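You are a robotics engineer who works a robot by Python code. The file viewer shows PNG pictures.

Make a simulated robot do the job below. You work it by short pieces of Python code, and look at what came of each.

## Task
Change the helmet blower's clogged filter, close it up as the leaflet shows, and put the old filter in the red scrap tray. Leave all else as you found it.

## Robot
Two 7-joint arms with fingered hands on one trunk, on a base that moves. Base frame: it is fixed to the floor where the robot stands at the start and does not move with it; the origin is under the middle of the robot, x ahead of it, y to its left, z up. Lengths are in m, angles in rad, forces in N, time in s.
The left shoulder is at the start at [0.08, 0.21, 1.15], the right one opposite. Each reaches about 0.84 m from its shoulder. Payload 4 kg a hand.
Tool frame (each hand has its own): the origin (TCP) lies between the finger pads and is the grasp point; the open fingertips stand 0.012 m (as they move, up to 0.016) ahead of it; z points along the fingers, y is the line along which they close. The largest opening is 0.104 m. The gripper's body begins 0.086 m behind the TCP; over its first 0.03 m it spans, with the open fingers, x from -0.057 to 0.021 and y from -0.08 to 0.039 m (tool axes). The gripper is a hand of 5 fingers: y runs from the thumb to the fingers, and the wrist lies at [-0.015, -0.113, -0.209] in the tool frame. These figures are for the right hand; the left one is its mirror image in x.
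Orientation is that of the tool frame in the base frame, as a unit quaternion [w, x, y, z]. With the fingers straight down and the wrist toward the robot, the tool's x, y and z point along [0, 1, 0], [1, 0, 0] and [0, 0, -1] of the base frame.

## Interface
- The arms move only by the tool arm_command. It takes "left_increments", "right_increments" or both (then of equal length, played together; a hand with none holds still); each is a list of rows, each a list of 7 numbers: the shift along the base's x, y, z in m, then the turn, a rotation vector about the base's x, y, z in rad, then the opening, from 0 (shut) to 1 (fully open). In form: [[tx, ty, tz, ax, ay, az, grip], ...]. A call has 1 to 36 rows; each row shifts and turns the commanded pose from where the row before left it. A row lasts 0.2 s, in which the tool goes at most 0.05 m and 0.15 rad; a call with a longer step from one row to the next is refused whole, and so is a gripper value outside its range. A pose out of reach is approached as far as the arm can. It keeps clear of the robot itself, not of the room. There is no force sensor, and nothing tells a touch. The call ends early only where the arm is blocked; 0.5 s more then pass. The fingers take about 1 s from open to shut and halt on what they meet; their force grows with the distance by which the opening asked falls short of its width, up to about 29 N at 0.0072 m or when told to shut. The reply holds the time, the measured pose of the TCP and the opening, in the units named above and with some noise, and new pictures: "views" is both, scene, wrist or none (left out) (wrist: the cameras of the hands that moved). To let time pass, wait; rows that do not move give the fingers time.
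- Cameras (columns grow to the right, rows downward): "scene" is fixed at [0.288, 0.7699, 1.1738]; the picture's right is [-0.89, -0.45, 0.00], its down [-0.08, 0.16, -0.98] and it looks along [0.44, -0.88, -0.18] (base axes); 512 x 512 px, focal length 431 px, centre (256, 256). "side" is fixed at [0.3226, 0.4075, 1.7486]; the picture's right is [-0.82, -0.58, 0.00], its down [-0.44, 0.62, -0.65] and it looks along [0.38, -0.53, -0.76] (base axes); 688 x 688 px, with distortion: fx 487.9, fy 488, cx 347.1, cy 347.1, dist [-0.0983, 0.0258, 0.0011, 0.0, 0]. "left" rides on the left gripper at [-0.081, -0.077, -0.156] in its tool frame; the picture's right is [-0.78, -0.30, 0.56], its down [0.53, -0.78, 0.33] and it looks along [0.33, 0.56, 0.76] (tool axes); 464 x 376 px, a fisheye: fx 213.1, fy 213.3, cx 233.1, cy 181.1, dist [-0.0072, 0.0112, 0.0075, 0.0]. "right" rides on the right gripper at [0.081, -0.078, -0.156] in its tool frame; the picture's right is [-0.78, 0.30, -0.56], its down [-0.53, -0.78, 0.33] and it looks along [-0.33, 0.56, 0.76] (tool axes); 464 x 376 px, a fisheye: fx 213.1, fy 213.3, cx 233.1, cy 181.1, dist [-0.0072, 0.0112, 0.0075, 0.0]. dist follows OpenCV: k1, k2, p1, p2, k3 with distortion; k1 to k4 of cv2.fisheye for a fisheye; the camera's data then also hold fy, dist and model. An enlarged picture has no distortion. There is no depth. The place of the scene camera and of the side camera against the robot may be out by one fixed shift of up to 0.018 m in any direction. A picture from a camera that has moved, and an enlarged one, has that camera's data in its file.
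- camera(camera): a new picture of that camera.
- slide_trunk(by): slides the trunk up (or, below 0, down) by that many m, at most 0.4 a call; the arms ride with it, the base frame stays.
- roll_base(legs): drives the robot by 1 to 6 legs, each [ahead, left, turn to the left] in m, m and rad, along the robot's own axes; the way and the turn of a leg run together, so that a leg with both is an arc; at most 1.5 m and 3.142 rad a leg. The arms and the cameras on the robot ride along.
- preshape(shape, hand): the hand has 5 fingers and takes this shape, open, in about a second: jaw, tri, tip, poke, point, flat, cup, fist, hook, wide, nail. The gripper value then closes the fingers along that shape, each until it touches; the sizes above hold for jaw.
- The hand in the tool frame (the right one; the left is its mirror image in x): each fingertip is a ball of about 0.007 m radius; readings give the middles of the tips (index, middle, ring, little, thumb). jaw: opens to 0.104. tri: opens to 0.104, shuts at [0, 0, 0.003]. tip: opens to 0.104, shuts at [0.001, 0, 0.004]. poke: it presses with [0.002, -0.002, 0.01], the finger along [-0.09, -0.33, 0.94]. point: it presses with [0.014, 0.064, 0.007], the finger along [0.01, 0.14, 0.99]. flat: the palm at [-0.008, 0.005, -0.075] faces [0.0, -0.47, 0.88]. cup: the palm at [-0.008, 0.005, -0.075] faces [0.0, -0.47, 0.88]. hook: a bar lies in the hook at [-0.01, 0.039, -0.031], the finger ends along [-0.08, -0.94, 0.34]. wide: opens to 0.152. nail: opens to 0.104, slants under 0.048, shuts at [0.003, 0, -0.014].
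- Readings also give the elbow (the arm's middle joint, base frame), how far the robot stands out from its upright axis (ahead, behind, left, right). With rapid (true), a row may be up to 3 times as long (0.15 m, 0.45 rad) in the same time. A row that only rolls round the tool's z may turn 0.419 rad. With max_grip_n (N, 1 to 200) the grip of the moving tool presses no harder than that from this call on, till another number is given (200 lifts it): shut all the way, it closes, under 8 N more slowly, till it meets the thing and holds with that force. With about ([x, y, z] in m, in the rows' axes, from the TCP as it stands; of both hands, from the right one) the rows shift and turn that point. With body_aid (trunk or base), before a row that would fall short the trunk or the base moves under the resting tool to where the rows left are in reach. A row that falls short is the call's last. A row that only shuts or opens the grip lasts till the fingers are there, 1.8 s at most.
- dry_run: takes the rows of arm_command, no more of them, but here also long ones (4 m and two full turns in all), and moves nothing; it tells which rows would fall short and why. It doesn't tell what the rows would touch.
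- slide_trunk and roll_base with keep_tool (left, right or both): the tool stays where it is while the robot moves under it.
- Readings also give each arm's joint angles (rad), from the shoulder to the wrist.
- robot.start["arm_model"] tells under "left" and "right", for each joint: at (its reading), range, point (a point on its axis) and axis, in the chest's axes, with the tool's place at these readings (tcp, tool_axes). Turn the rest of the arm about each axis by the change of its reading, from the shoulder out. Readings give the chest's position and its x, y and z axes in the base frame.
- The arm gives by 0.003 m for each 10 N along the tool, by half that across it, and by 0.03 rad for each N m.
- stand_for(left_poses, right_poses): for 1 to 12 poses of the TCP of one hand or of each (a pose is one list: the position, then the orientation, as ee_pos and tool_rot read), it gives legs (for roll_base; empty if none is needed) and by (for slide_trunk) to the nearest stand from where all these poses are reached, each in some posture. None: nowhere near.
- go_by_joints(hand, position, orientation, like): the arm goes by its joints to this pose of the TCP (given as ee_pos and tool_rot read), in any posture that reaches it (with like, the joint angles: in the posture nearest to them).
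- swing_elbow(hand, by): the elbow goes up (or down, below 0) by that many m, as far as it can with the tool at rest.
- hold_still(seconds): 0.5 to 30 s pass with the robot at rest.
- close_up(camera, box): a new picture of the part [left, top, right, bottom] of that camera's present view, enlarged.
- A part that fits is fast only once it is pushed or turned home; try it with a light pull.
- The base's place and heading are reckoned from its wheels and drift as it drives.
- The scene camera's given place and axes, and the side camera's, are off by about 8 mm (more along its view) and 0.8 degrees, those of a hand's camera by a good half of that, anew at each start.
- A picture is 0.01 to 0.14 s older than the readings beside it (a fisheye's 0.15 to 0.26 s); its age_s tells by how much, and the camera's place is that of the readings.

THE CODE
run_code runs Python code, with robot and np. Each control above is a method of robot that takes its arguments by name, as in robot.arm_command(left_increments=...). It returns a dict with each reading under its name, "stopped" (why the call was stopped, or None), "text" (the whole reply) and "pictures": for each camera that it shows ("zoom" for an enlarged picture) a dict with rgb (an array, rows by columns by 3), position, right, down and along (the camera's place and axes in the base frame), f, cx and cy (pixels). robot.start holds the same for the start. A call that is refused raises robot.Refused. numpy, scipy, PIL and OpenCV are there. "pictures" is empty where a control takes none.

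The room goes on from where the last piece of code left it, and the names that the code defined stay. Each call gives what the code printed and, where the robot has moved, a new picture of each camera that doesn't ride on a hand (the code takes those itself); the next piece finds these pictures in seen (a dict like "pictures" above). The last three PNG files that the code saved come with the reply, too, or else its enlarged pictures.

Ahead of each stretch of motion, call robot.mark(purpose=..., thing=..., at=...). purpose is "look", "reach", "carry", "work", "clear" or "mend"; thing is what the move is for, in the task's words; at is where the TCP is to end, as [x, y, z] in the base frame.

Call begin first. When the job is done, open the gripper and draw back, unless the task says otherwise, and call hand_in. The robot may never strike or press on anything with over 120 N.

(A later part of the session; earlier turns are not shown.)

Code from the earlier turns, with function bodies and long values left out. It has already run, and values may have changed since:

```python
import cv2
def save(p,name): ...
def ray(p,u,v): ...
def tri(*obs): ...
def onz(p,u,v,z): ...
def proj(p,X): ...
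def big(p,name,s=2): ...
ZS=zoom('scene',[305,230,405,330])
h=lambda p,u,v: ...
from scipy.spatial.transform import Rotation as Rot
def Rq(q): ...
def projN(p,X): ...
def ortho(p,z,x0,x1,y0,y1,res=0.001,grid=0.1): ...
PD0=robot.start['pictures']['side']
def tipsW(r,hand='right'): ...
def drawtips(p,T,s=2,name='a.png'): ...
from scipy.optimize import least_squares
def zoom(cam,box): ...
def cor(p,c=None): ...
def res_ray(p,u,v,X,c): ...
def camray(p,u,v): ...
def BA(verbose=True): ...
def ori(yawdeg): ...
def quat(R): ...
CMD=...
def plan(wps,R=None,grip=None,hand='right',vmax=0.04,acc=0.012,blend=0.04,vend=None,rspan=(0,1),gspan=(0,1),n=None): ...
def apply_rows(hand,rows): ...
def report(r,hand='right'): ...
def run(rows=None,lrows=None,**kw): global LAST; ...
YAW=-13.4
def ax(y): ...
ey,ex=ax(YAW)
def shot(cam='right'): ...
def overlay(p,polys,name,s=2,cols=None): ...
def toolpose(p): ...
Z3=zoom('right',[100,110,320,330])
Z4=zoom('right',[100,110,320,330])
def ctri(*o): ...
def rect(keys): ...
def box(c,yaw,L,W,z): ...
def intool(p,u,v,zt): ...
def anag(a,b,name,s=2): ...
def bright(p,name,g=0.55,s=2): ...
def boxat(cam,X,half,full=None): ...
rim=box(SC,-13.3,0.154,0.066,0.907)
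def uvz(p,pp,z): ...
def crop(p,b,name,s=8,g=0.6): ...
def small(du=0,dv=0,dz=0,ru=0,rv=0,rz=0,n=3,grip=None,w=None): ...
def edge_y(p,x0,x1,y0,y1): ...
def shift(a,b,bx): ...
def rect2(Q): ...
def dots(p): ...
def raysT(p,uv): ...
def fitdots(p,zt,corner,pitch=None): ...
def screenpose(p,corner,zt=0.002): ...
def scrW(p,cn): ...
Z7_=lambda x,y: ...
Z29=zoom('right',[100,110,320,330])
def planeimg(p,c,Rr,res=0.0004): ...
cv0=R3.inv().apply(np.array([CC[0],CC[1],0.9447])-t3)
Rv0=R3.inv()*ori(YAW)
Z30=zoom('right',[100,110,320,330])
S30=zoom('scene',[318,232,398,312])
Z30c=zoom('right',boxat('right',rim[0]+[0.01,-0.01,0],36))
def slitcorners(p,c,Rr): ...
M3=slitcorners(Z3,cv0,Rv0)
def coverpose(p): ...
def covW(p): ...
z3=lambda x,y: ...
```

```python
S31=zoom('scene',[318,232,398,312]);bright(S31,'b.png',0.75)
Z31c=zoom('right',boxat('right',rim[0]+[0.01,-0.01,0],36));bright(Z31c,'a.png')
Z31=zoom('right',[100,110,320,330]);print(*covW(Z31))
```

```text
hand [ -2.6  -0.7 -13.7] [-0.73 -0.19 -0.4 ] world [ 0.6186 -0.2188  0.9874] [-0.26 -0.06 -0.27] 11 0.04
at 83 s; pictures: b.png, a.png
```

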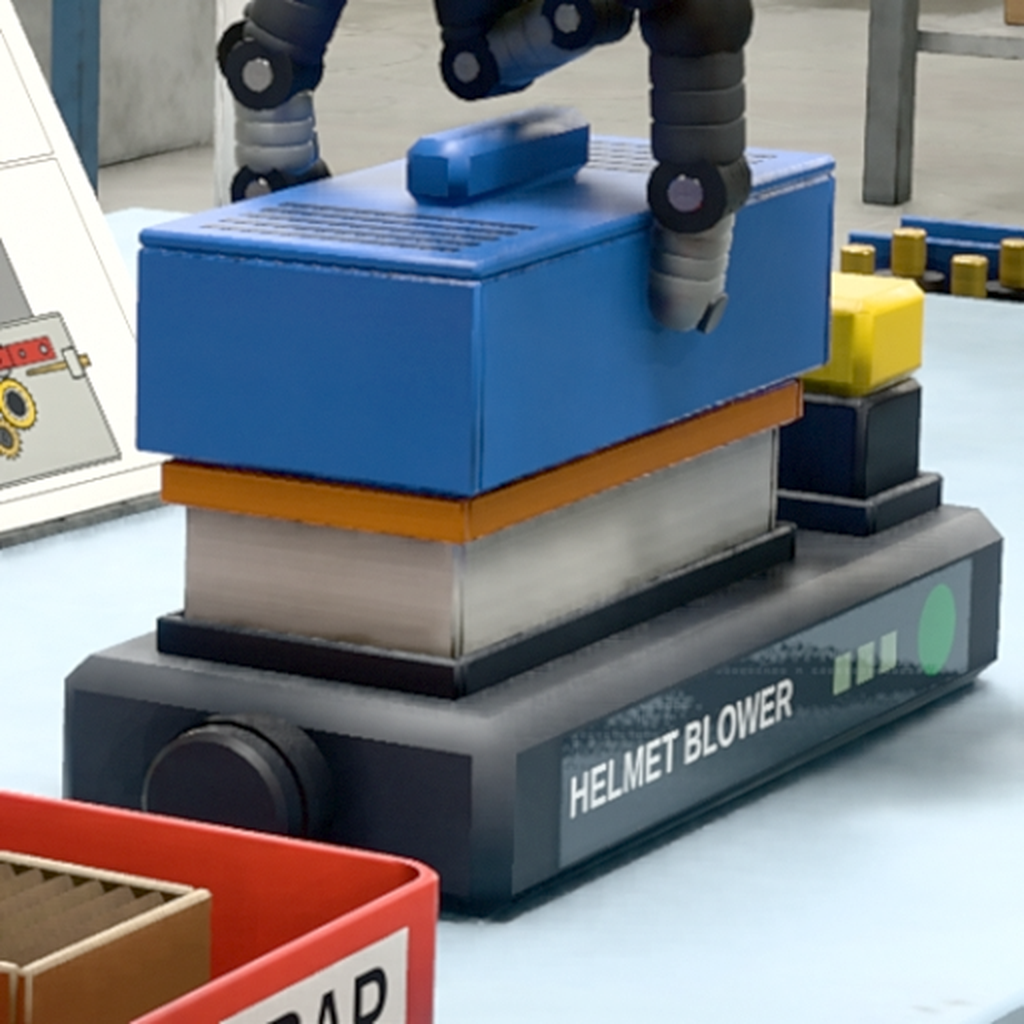

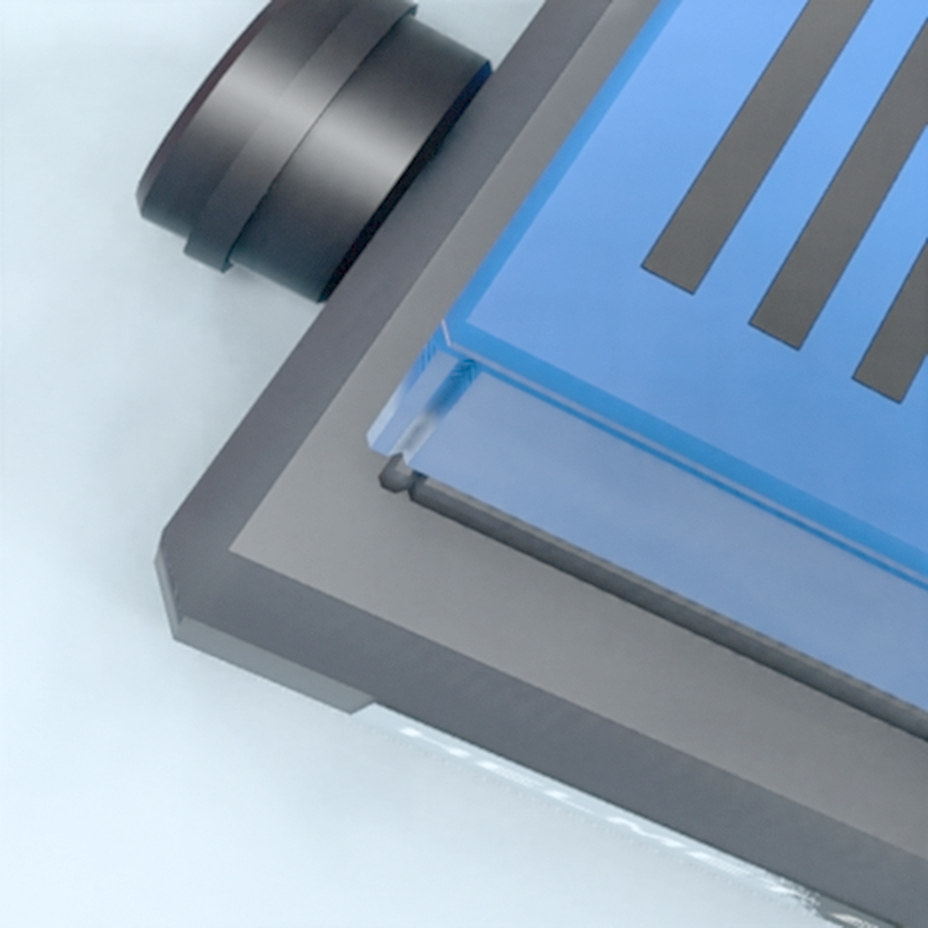

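```python
r=run(small(dz=-0.009,w=[0.8,1,1.2])+small(dv=0.0004,dz=-0.0235,w=[1,1.2,1.2,1,0.6]))
```

```text
t 84.5 stopped None pos [ 0.5516 -0.3548  0.9408] err mm [-1.3 -0.2  1.3] rot err deg [-0.06 -0.   -0.21] w 0.0663
  tips [[0.0071, 0.0426, 0.0043], [-0.0093, 0.0425, 0.0041], [-0.0252, -0.0052, -0.0659], [-0.0367, -0.0062, -0.0714], [0.0004, -0.041, 0.0026]]
at 85 s; pictures: scene, side
```

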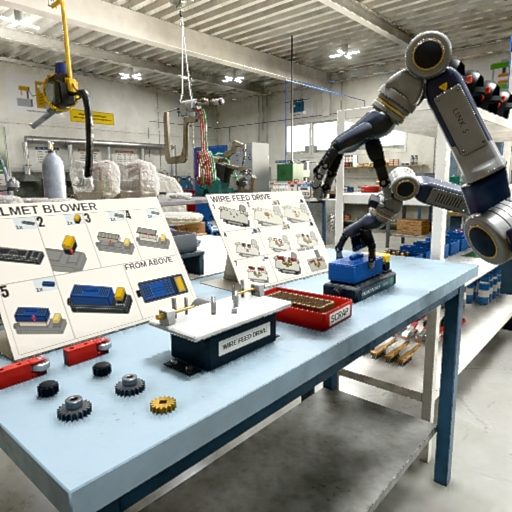

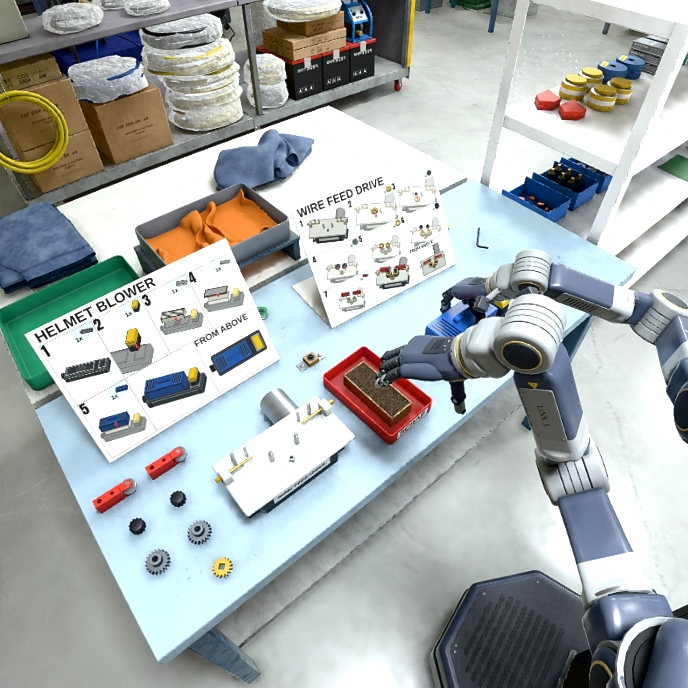

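```python
S32=zoom('scene',[318,232,398,312]);bright(S32,'b.png',0.7)
Z32c=zoom('right',boxat('right',rim[0]+[0.01,-0.01,0],36));bright(Z32c,'a.png')
Z32=zoom('right',[100,110,320,330]);print(*covW(Z32))
```

```text
hand [ -2.6  -0.7 -13.7] [-0.74 -0.2  -0.4 ] world [ 0.6196 -0.2191  0.9524] [-0.37 -0.18 -0.24] 11 0.04
at 85 s; pictures: b.png, a.png
```

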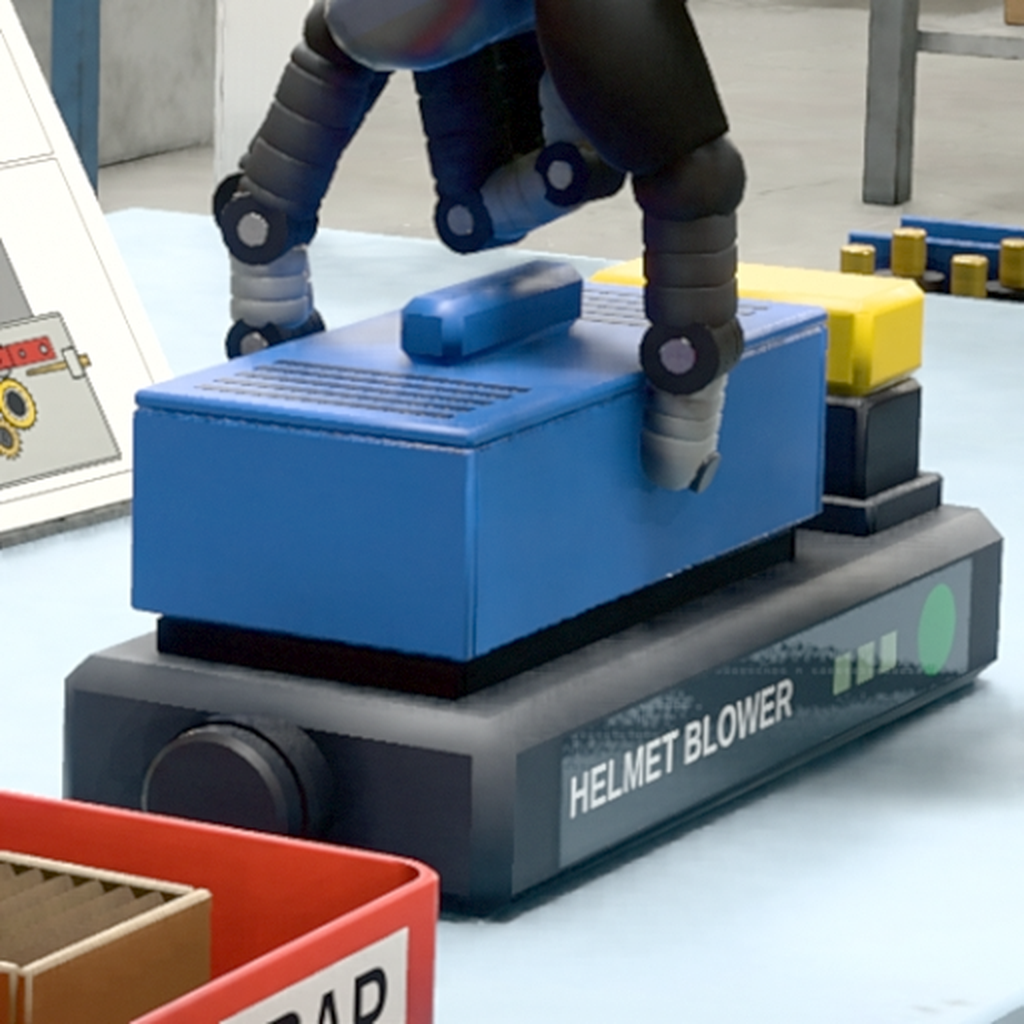

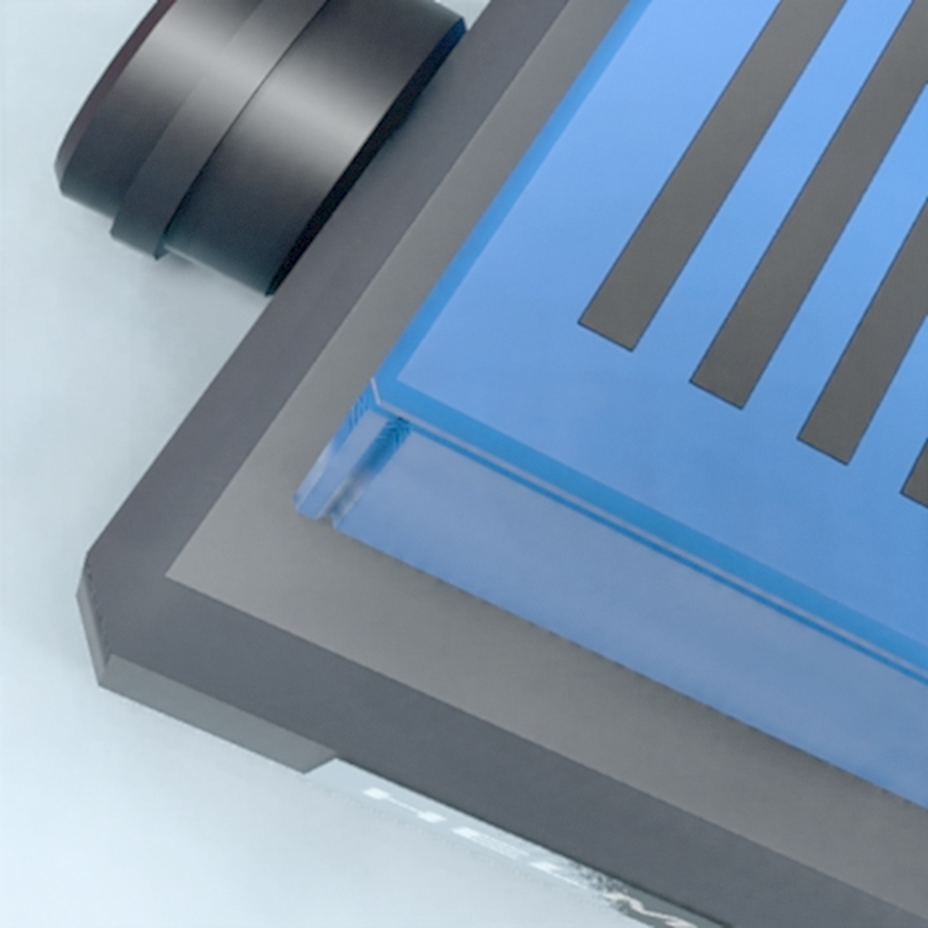

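```python
r=run(small(du=0.0002,dz=-0.0085,w=[1,1.2,1.2,1]))
S33=zoom('scene',[318,232,398,312]);Z33=zoom('right',[100,110,320,330]);print(*covW(Z33))
r=run(small(dz=-0.0065,w=[1,1,1])+small(n=1))
```

```text
t 85.8 stopped None pos [ 0.5513 -0.3534  0.9339] err mm [-1.8  1.3  2.9] rot err deg [-0.06 -0.   -0.21] w 0.066
  tips [[0.0071, 0.0426, 0.0043], [-0.0093, 0.0425, 0.0041], [-0.0252, -0.0052, -0.0659], [-0.0367, -0.0062, -0.0714], [0.0006, -0.042, 0.0034]]
hand [ -2.8  -1.1 -13.8] [-0.65  0.03 -0.39] world [ 0.6178 -0.2188  0.9457] [-0.17 -0.12 -0.25] 11 0.03
t 86.6 stopped None pos [ 0.5517 -0.3527  0.9309] err mm [-1.4  2.   6.4] rot err deg [-0.1  -0.33 -0.21] w 0.0638
  tips [[0.0071, 0.0426, 0.0043], [-0.0093, 0.0425, 0.0041], [-0.0252, -0.0052, -0.0659], [-0.0367, -0.0062, -0.0714], [0.0006, -0.042, 0.0034]]
at 87 s; pictures: scene, side, 199_zoom.png, 200_zoom.png
```

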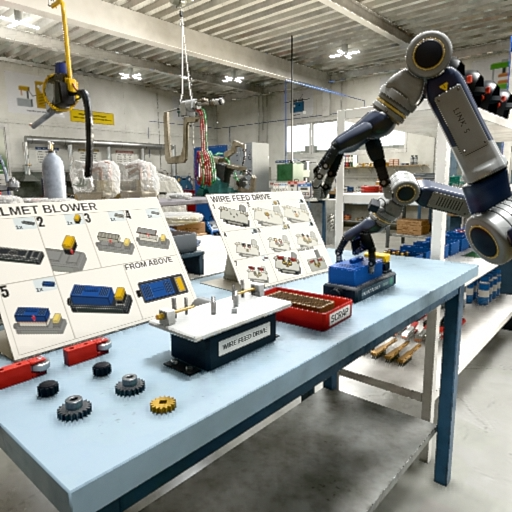

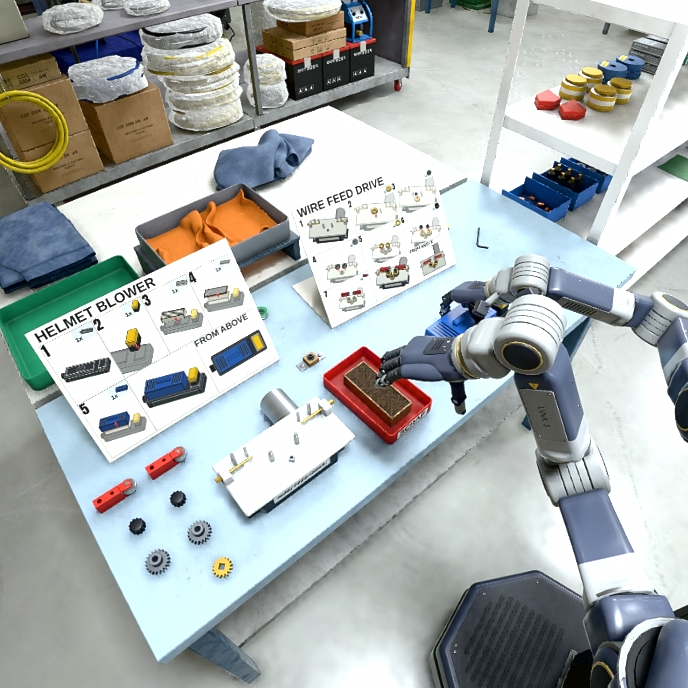

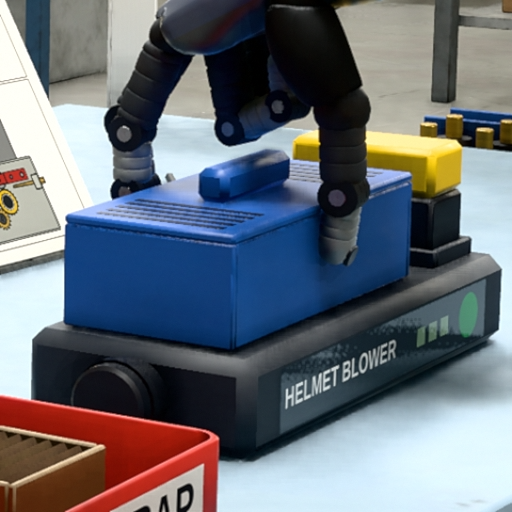

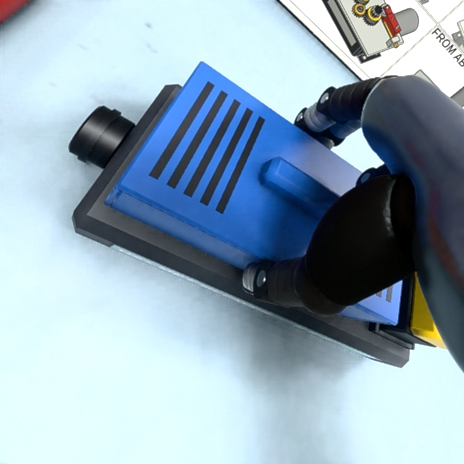

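```python
S34=zoom('scene',[318,232,398,312]);bright(S34,'a.png',0.7);Z34=zoom('right',[100,110,320,330]);print(*covW(Z34),CMD['right'][0])
S34b=zoom('scene',[305,230,405,330]);anag(ZS,S34b,'b.png')
BX=(('B',[58,208,100,236]),('A',[215,232,262,258]),('D',[392,160,425,186]),('base',[290,340,400,410]))
for nm,bx in BX: print(nm,shift(S33,S34,bx))
for nm,bx in (('B',[114,176,150,200]),('A',[238,196,280,218]),('D',[380,140,408,164]),('base',[290,275,400,340])): print('vs start',nm,shift(ZS,S34b,bx))
```

```text
hand [ -2.7  -0.8 -14.2] [-0.54  0.   -0.41] world [ 0.6182 -0.219   0.9453] [-0.18 -0.29 -0.13] 11 0.03 [ 0.55308356 -0.35465889  0.9245    ]
B (1.51, 2.63, 0.985)
A (0.83, 3.32, 0.96)
D (1.22, 3.18, 0.987)
base (0.0, 0.02, 0.993)
vs start B (-2.39, 0.2, 0.986)
vs start A (-4.66, 0.41, 0.892)
vs start D (-2.0, 0.06, 0.981)
vs start base (-2.98, 0.6, 0.917)
at 87 s; pictures: a.png, b.png
```

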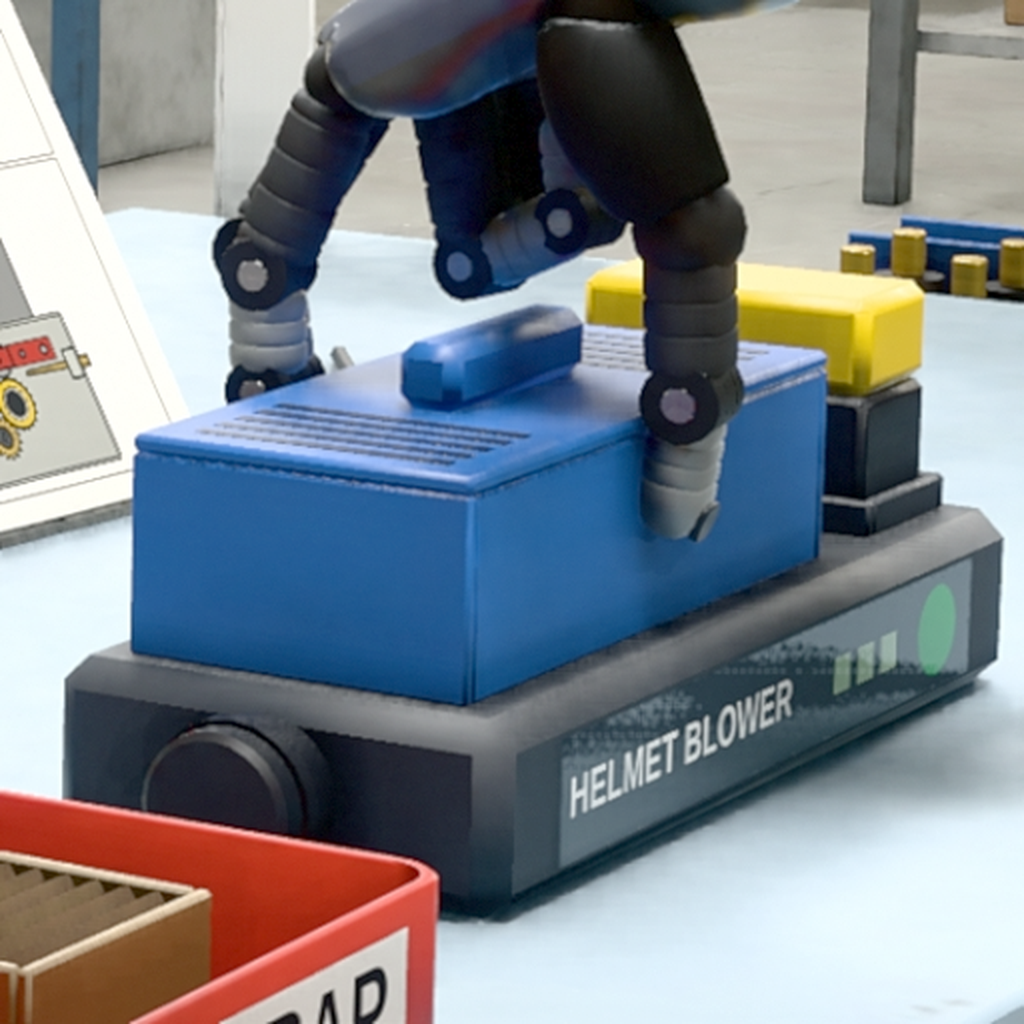

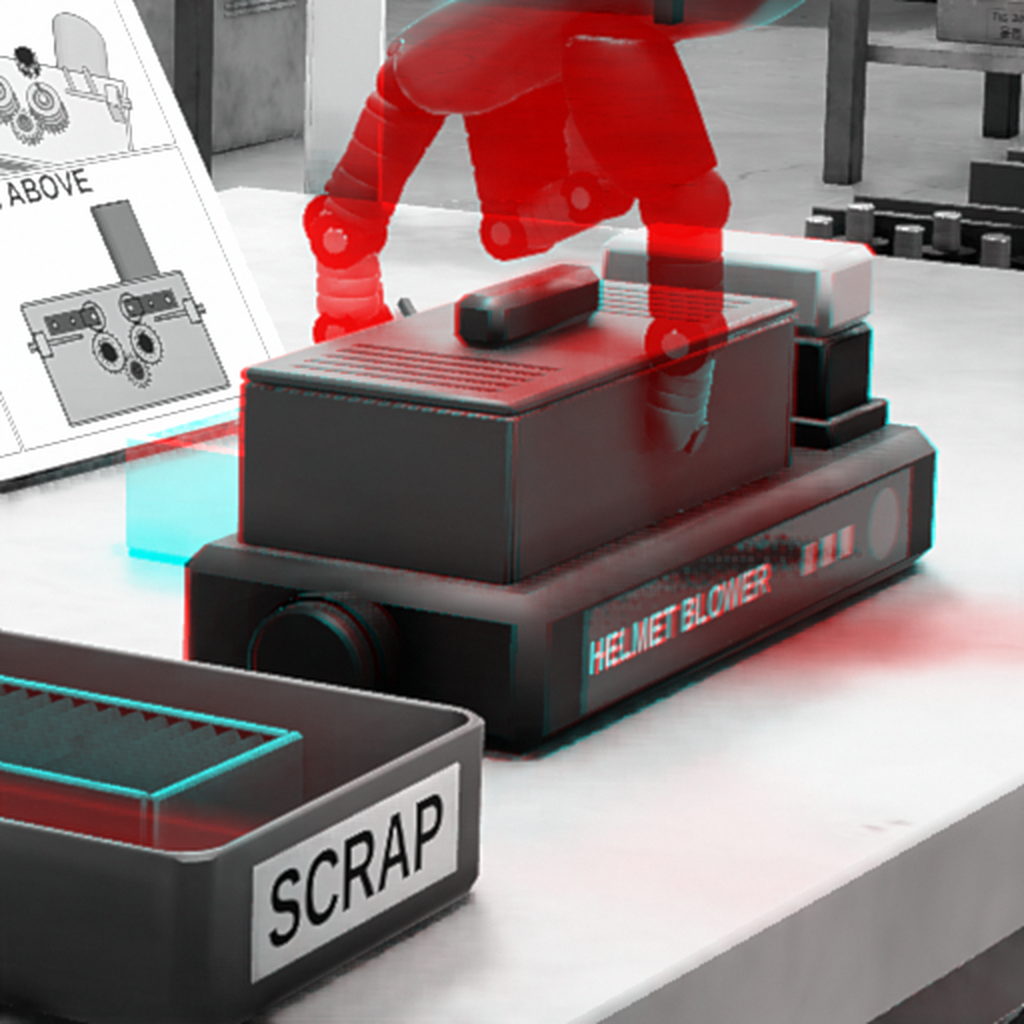

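```python
r=run(small(dz=0.0073,w=[1.5,1.5,1,0.6])+small(n=1))
```

```text
t 87.7 stopped None pos [ 0.5516 -0.3548  0.9322] err mm [-1.5 -0.1  0.4] rot err deg [-0.15 -0.07 -0.12] w 0.0638
  tips [[0.0084, 0.0404, 0.0043], [-0.0093, 0.0425, 0.0041], [-0.0252, -0.0052, -0.0659], [-0.0367, -0.0062, -0.0714], [0.0006, -0.042, 0.0034]]
at 88 s; pictures: scene, side
```

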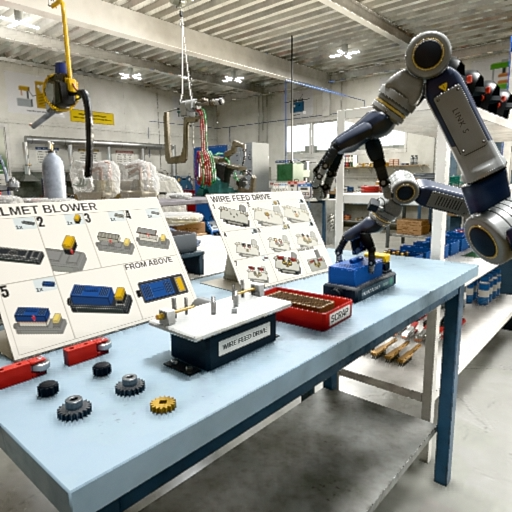

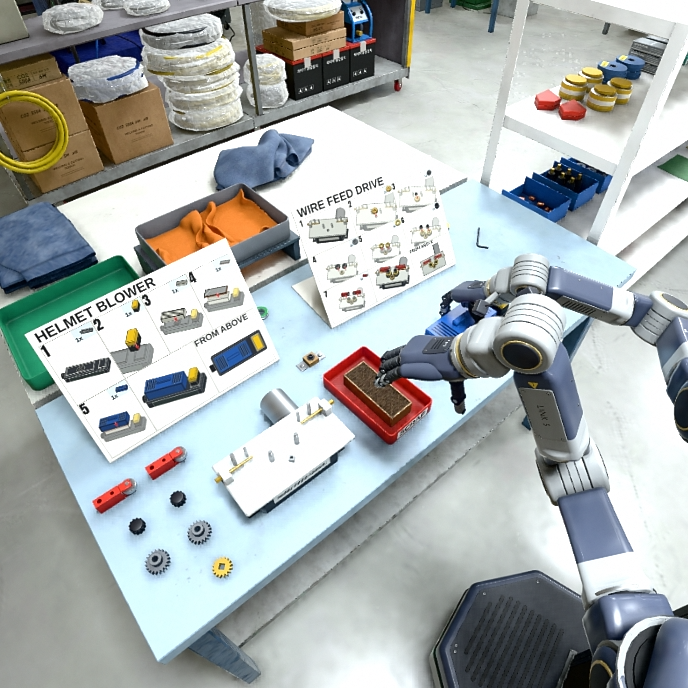

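```python
S35=zoom('scene',[318,232,398,312]);Z35=zoom('right',[100,110,320,330]);print(*covW(Z35),CMD['right'][0],toolpose(Z35)[0])
BX2=BX+(('thumbjoint',[318,182,372,222]),('knuckle',[106,116,160,158]),('palm',[170,15,260,62]))
for nm,bx in BX2: print(nm,shift(S34,S35,bx))
anag(S34,S35,'a.png')
```

```text
hand [ -2.6  -1.2 -13.8] [-0.84  0.11 -0.38] world [ 0.6187 -0.218   0.9448] [-0.11 -0.3  -0.21] 11 0.03 [ 0.55308356 -0.35465889  0.9318    ] [ 0.55295609 -0.35323417  0.93101325]
B (0.01, -0.02, 1.0)
A (-0.1, -0.06, 0.996)
D (-0.06, -0.05, 0.998)
base (-0.0, -0.02, 0.993)
thumbjoint (-0.5, -2.78, 0.966)
knuckle (-0.64, -1.2, 0.992)
palm (-1.21, -1.55, 0.988)
at 88 s; pictures: a.png
```

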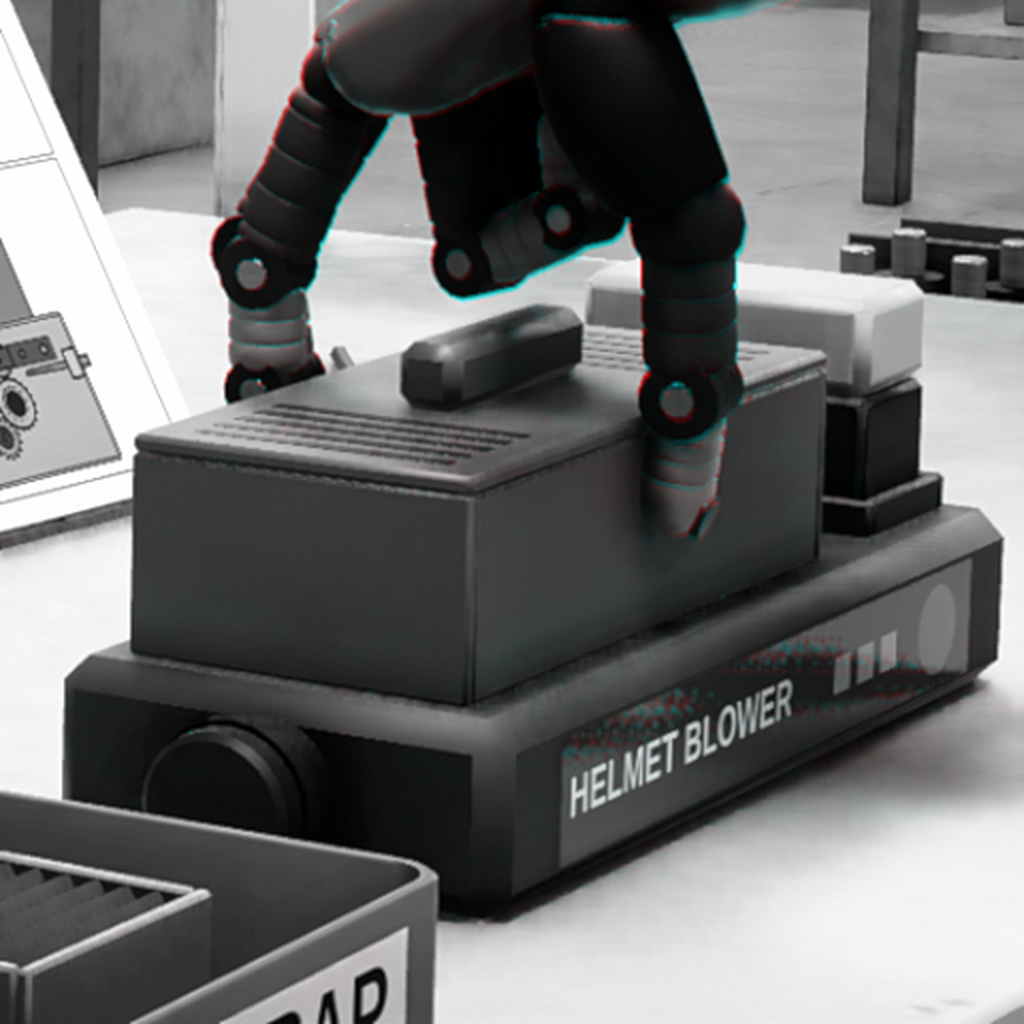

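```python
r=run(small(dz=0.001,n=1)+small(n=1))
```

```text
t 88.2 stopped None pos [ 0.5518 -0.3548  0.9322] err mm [-1.3 -0.1 -0.6] rot err deg [-0.15 -0.07 -0.12] w 0.0634
  tips [[0.0084, 0.0404, 0.0043], [-0.0089, 0.0406, 0.0042], [-0.0244, -0.004, -0.0648], [-0.0367, -0.0062, -0.0714], [0.0006, -0.042, 0.0034]]
at 88 s; pictures: scene, side
```

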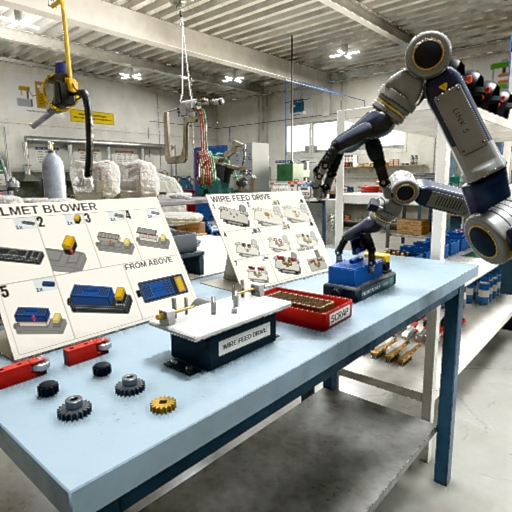

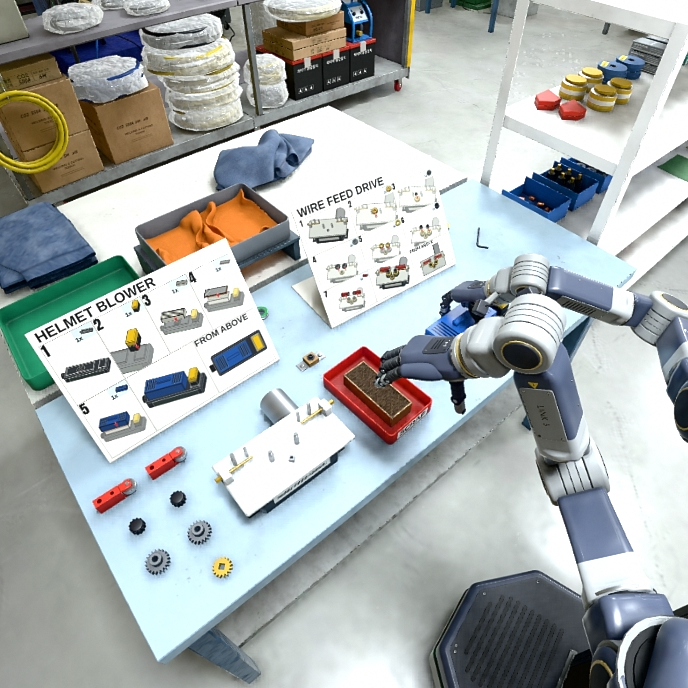

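```python
S36=zoom('scene',[318,232,398,312]);Z36=zoom('right',[100,110,320,330]);print(*covW(Z36),CMD['right'][0],toolpose(Z36)[0])
for nm,bx in BX2: print(nm,shift(S34,S36,bx))
anag(S34,S36,'a.png')
```

```text
hand [ -2.6  -1.3 -13.7] [-0.65  0.15 -0.35] world [ 0.6188 -0.218   0.9448] [-0.03 -0.15 -0.25] 11 0.04 [ 0.55308356 -0.35465889  0.9328    ] [ 0.55322628 -0.35325125  0.93104854]
B (-0.1, -0.04, 1.0)
A (-0.2, -0.09, 0.994)
D (-0.06, -0.06, 0.998)
base (-0.11, -0.08, 0.992)
thumbjoint (-0.48, -2.81, 0.963)
knuckle (-0.72, -1.4, 0.993)
palm (-1.24, -1.66, 0.991)
at 88 s; pictures: a.png
```

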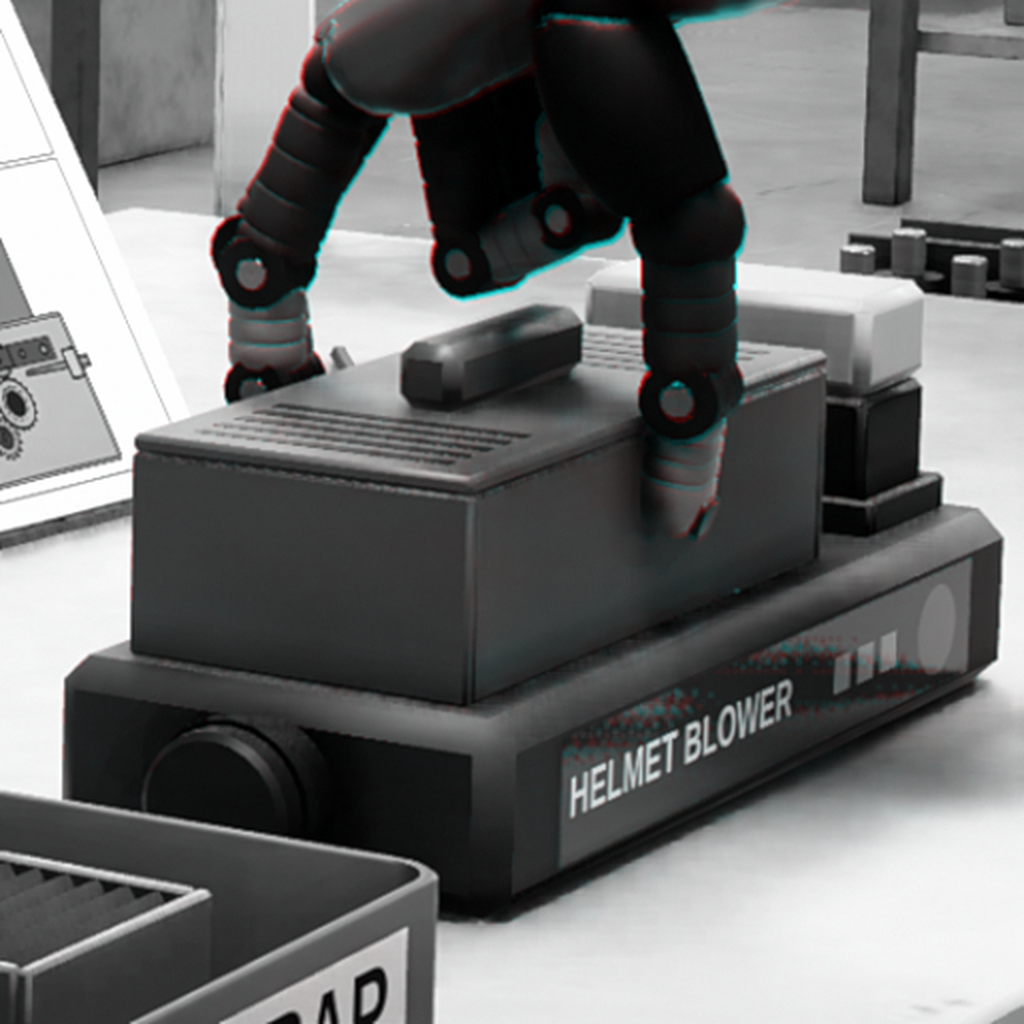

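```python
robot.mark(purpose='clear',thing='blower cover',at=[0.36,-0.44,1.09])
r=run(small(dz=-0.0018,n=1)+[[0,0,0,0,0,0,0.95]])
c=CMD['right'][0]
rows=plan([[c[0],c[1],1.05],[0.36,-0.44,1.09]],R=ori(-5),rspan=(0.4,1),grip=1.0,gspan=(0.2,0.6),vmax=0.04,acc=0.01,vend=0.01,blend=0.05)
r=run(rows)
```

```text
t 89.9 stopped None pos [ 0.5518 -0.3549  0.9325] err mm [-1.3 -0.2  1.5] rot err deg [-0.15 -0.07 -0.12] w 0.0957
  tips [[0.0093, 0.0556, 0.0045], [-0.0091, 0.0573, 0.0041], [-0.0257, -0.0069, -0.0566], [-0.0375, -0.0071, -0.063], [0.0004, -0.0579, 0.0019]]
t 93.0 stopped None pos [ 0.3599 -0.4395  1.0922] err mm [-0.1  0.5  2.2] rot err deg [ 0.   -0.    0.06] w 0.0994
  tips [[0.0091, 0.058, 0.0031], [-0.0092, 0.0585, 0.0045], [-0.025, -0.0072, -0.0557], [-0.0354, -0.008, -0.0609], [-0.001, -0.0596, 0.002]]
at 93 s; pictures: scene, side
```

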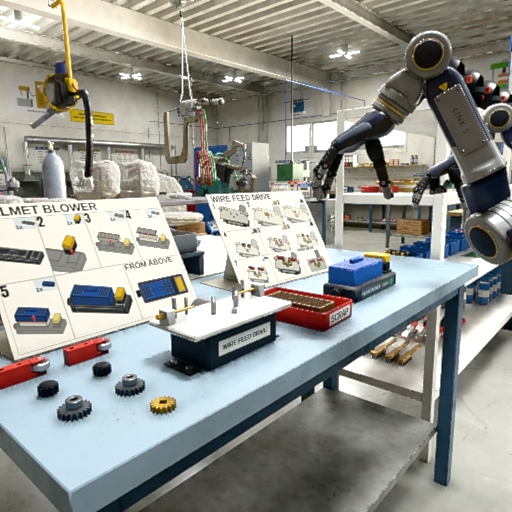

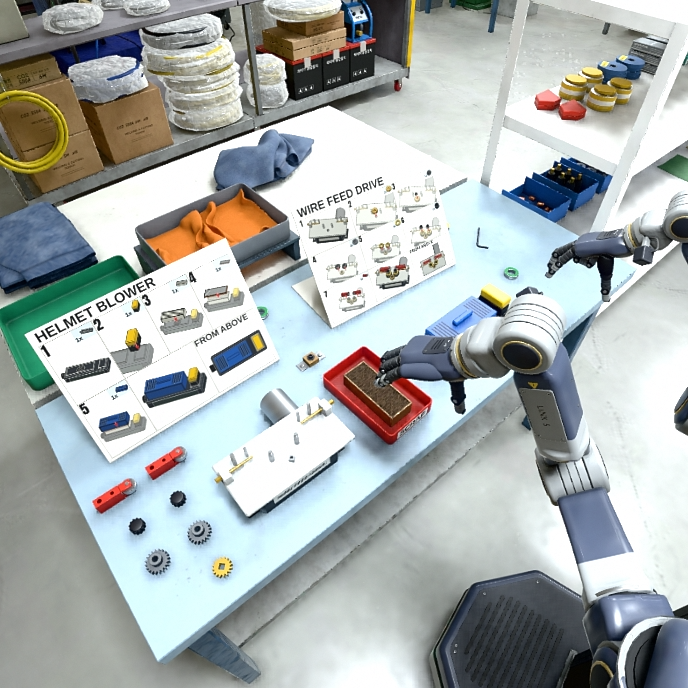

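```python
SF=zoom('scene',[305,230,405,330])
for nm,bx in (('B',[114,176,150,200]),('A',[238,196,280,218]),('D',[380,140,408,164]),('base',[290,275,400,340]),('battery',[395,105,445,175]),('tray',[120,375,245,490])): print('vs start',nm,shift(ZS,SF,bx))
big(zoom('scene',[255,220,415,350]),'a.png')
big(zoom('right',[60,20,290,250]),'b.png')
DF=shot('side');anag(PD0,DF,'c.png',1)
```

```text
vs start B (-2.68, 0.21, 0.985)
vs start A (-3.43, 0.08, 0.997)
vs start D (-1.88, 0.18, 0.988)
vs start base (-2.74, 0.29, 0.987)
vs start battery (-1.4, 0.33, 0.988)
vs start tray (0.03, 0.07, 0.989)
at 93 s; pictures: a.png, b.png, c.png
```

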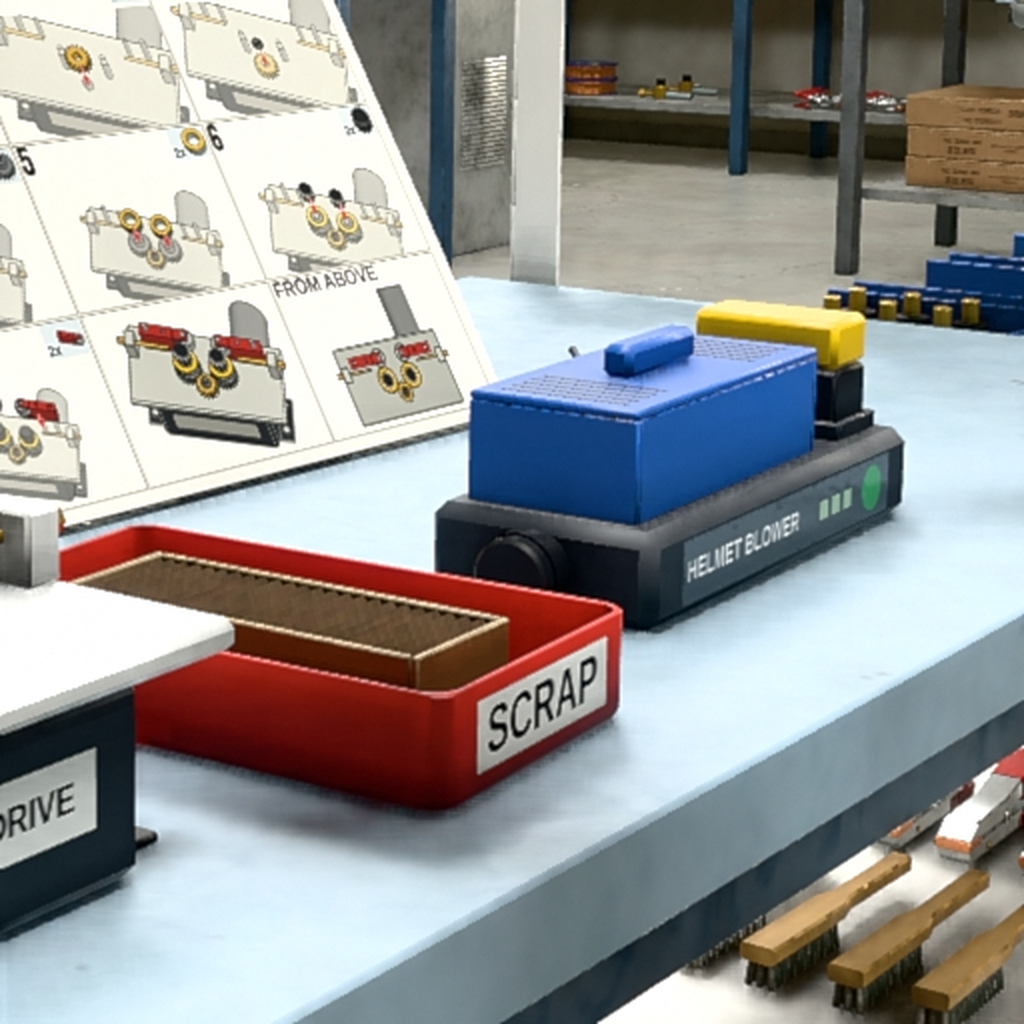

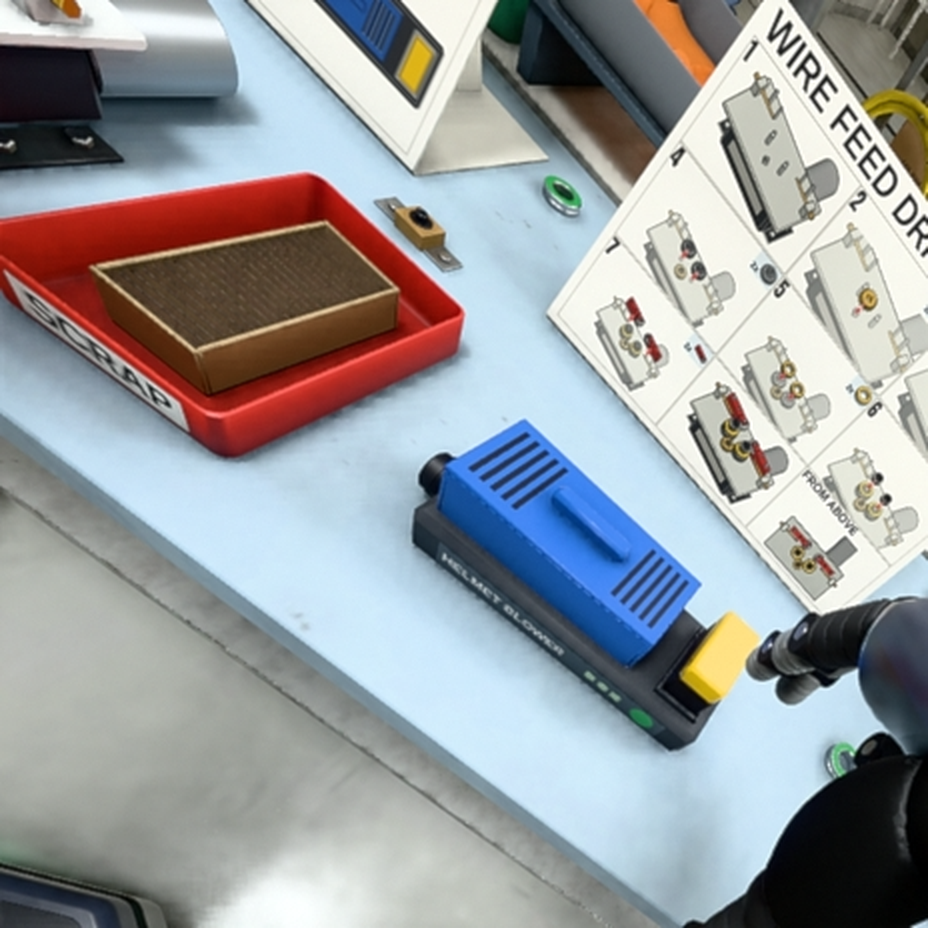

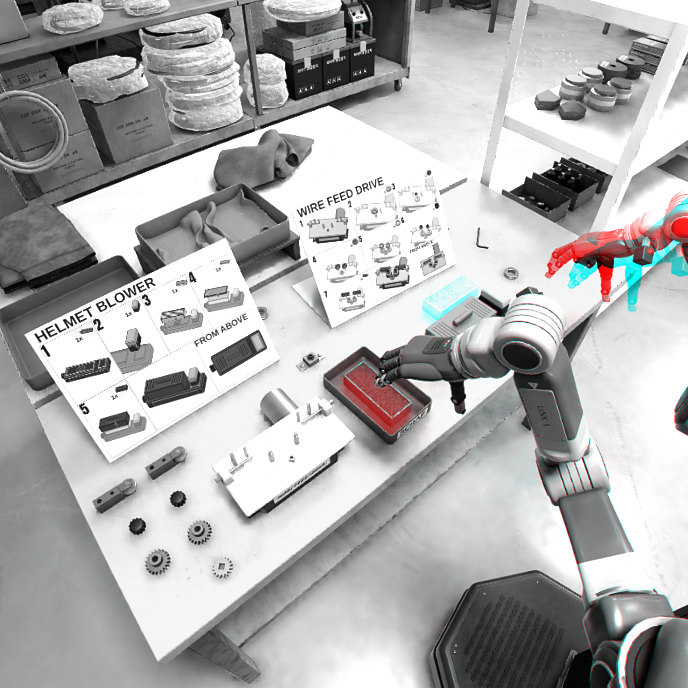

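Request:
hand_in()

```text
Handed in.
```

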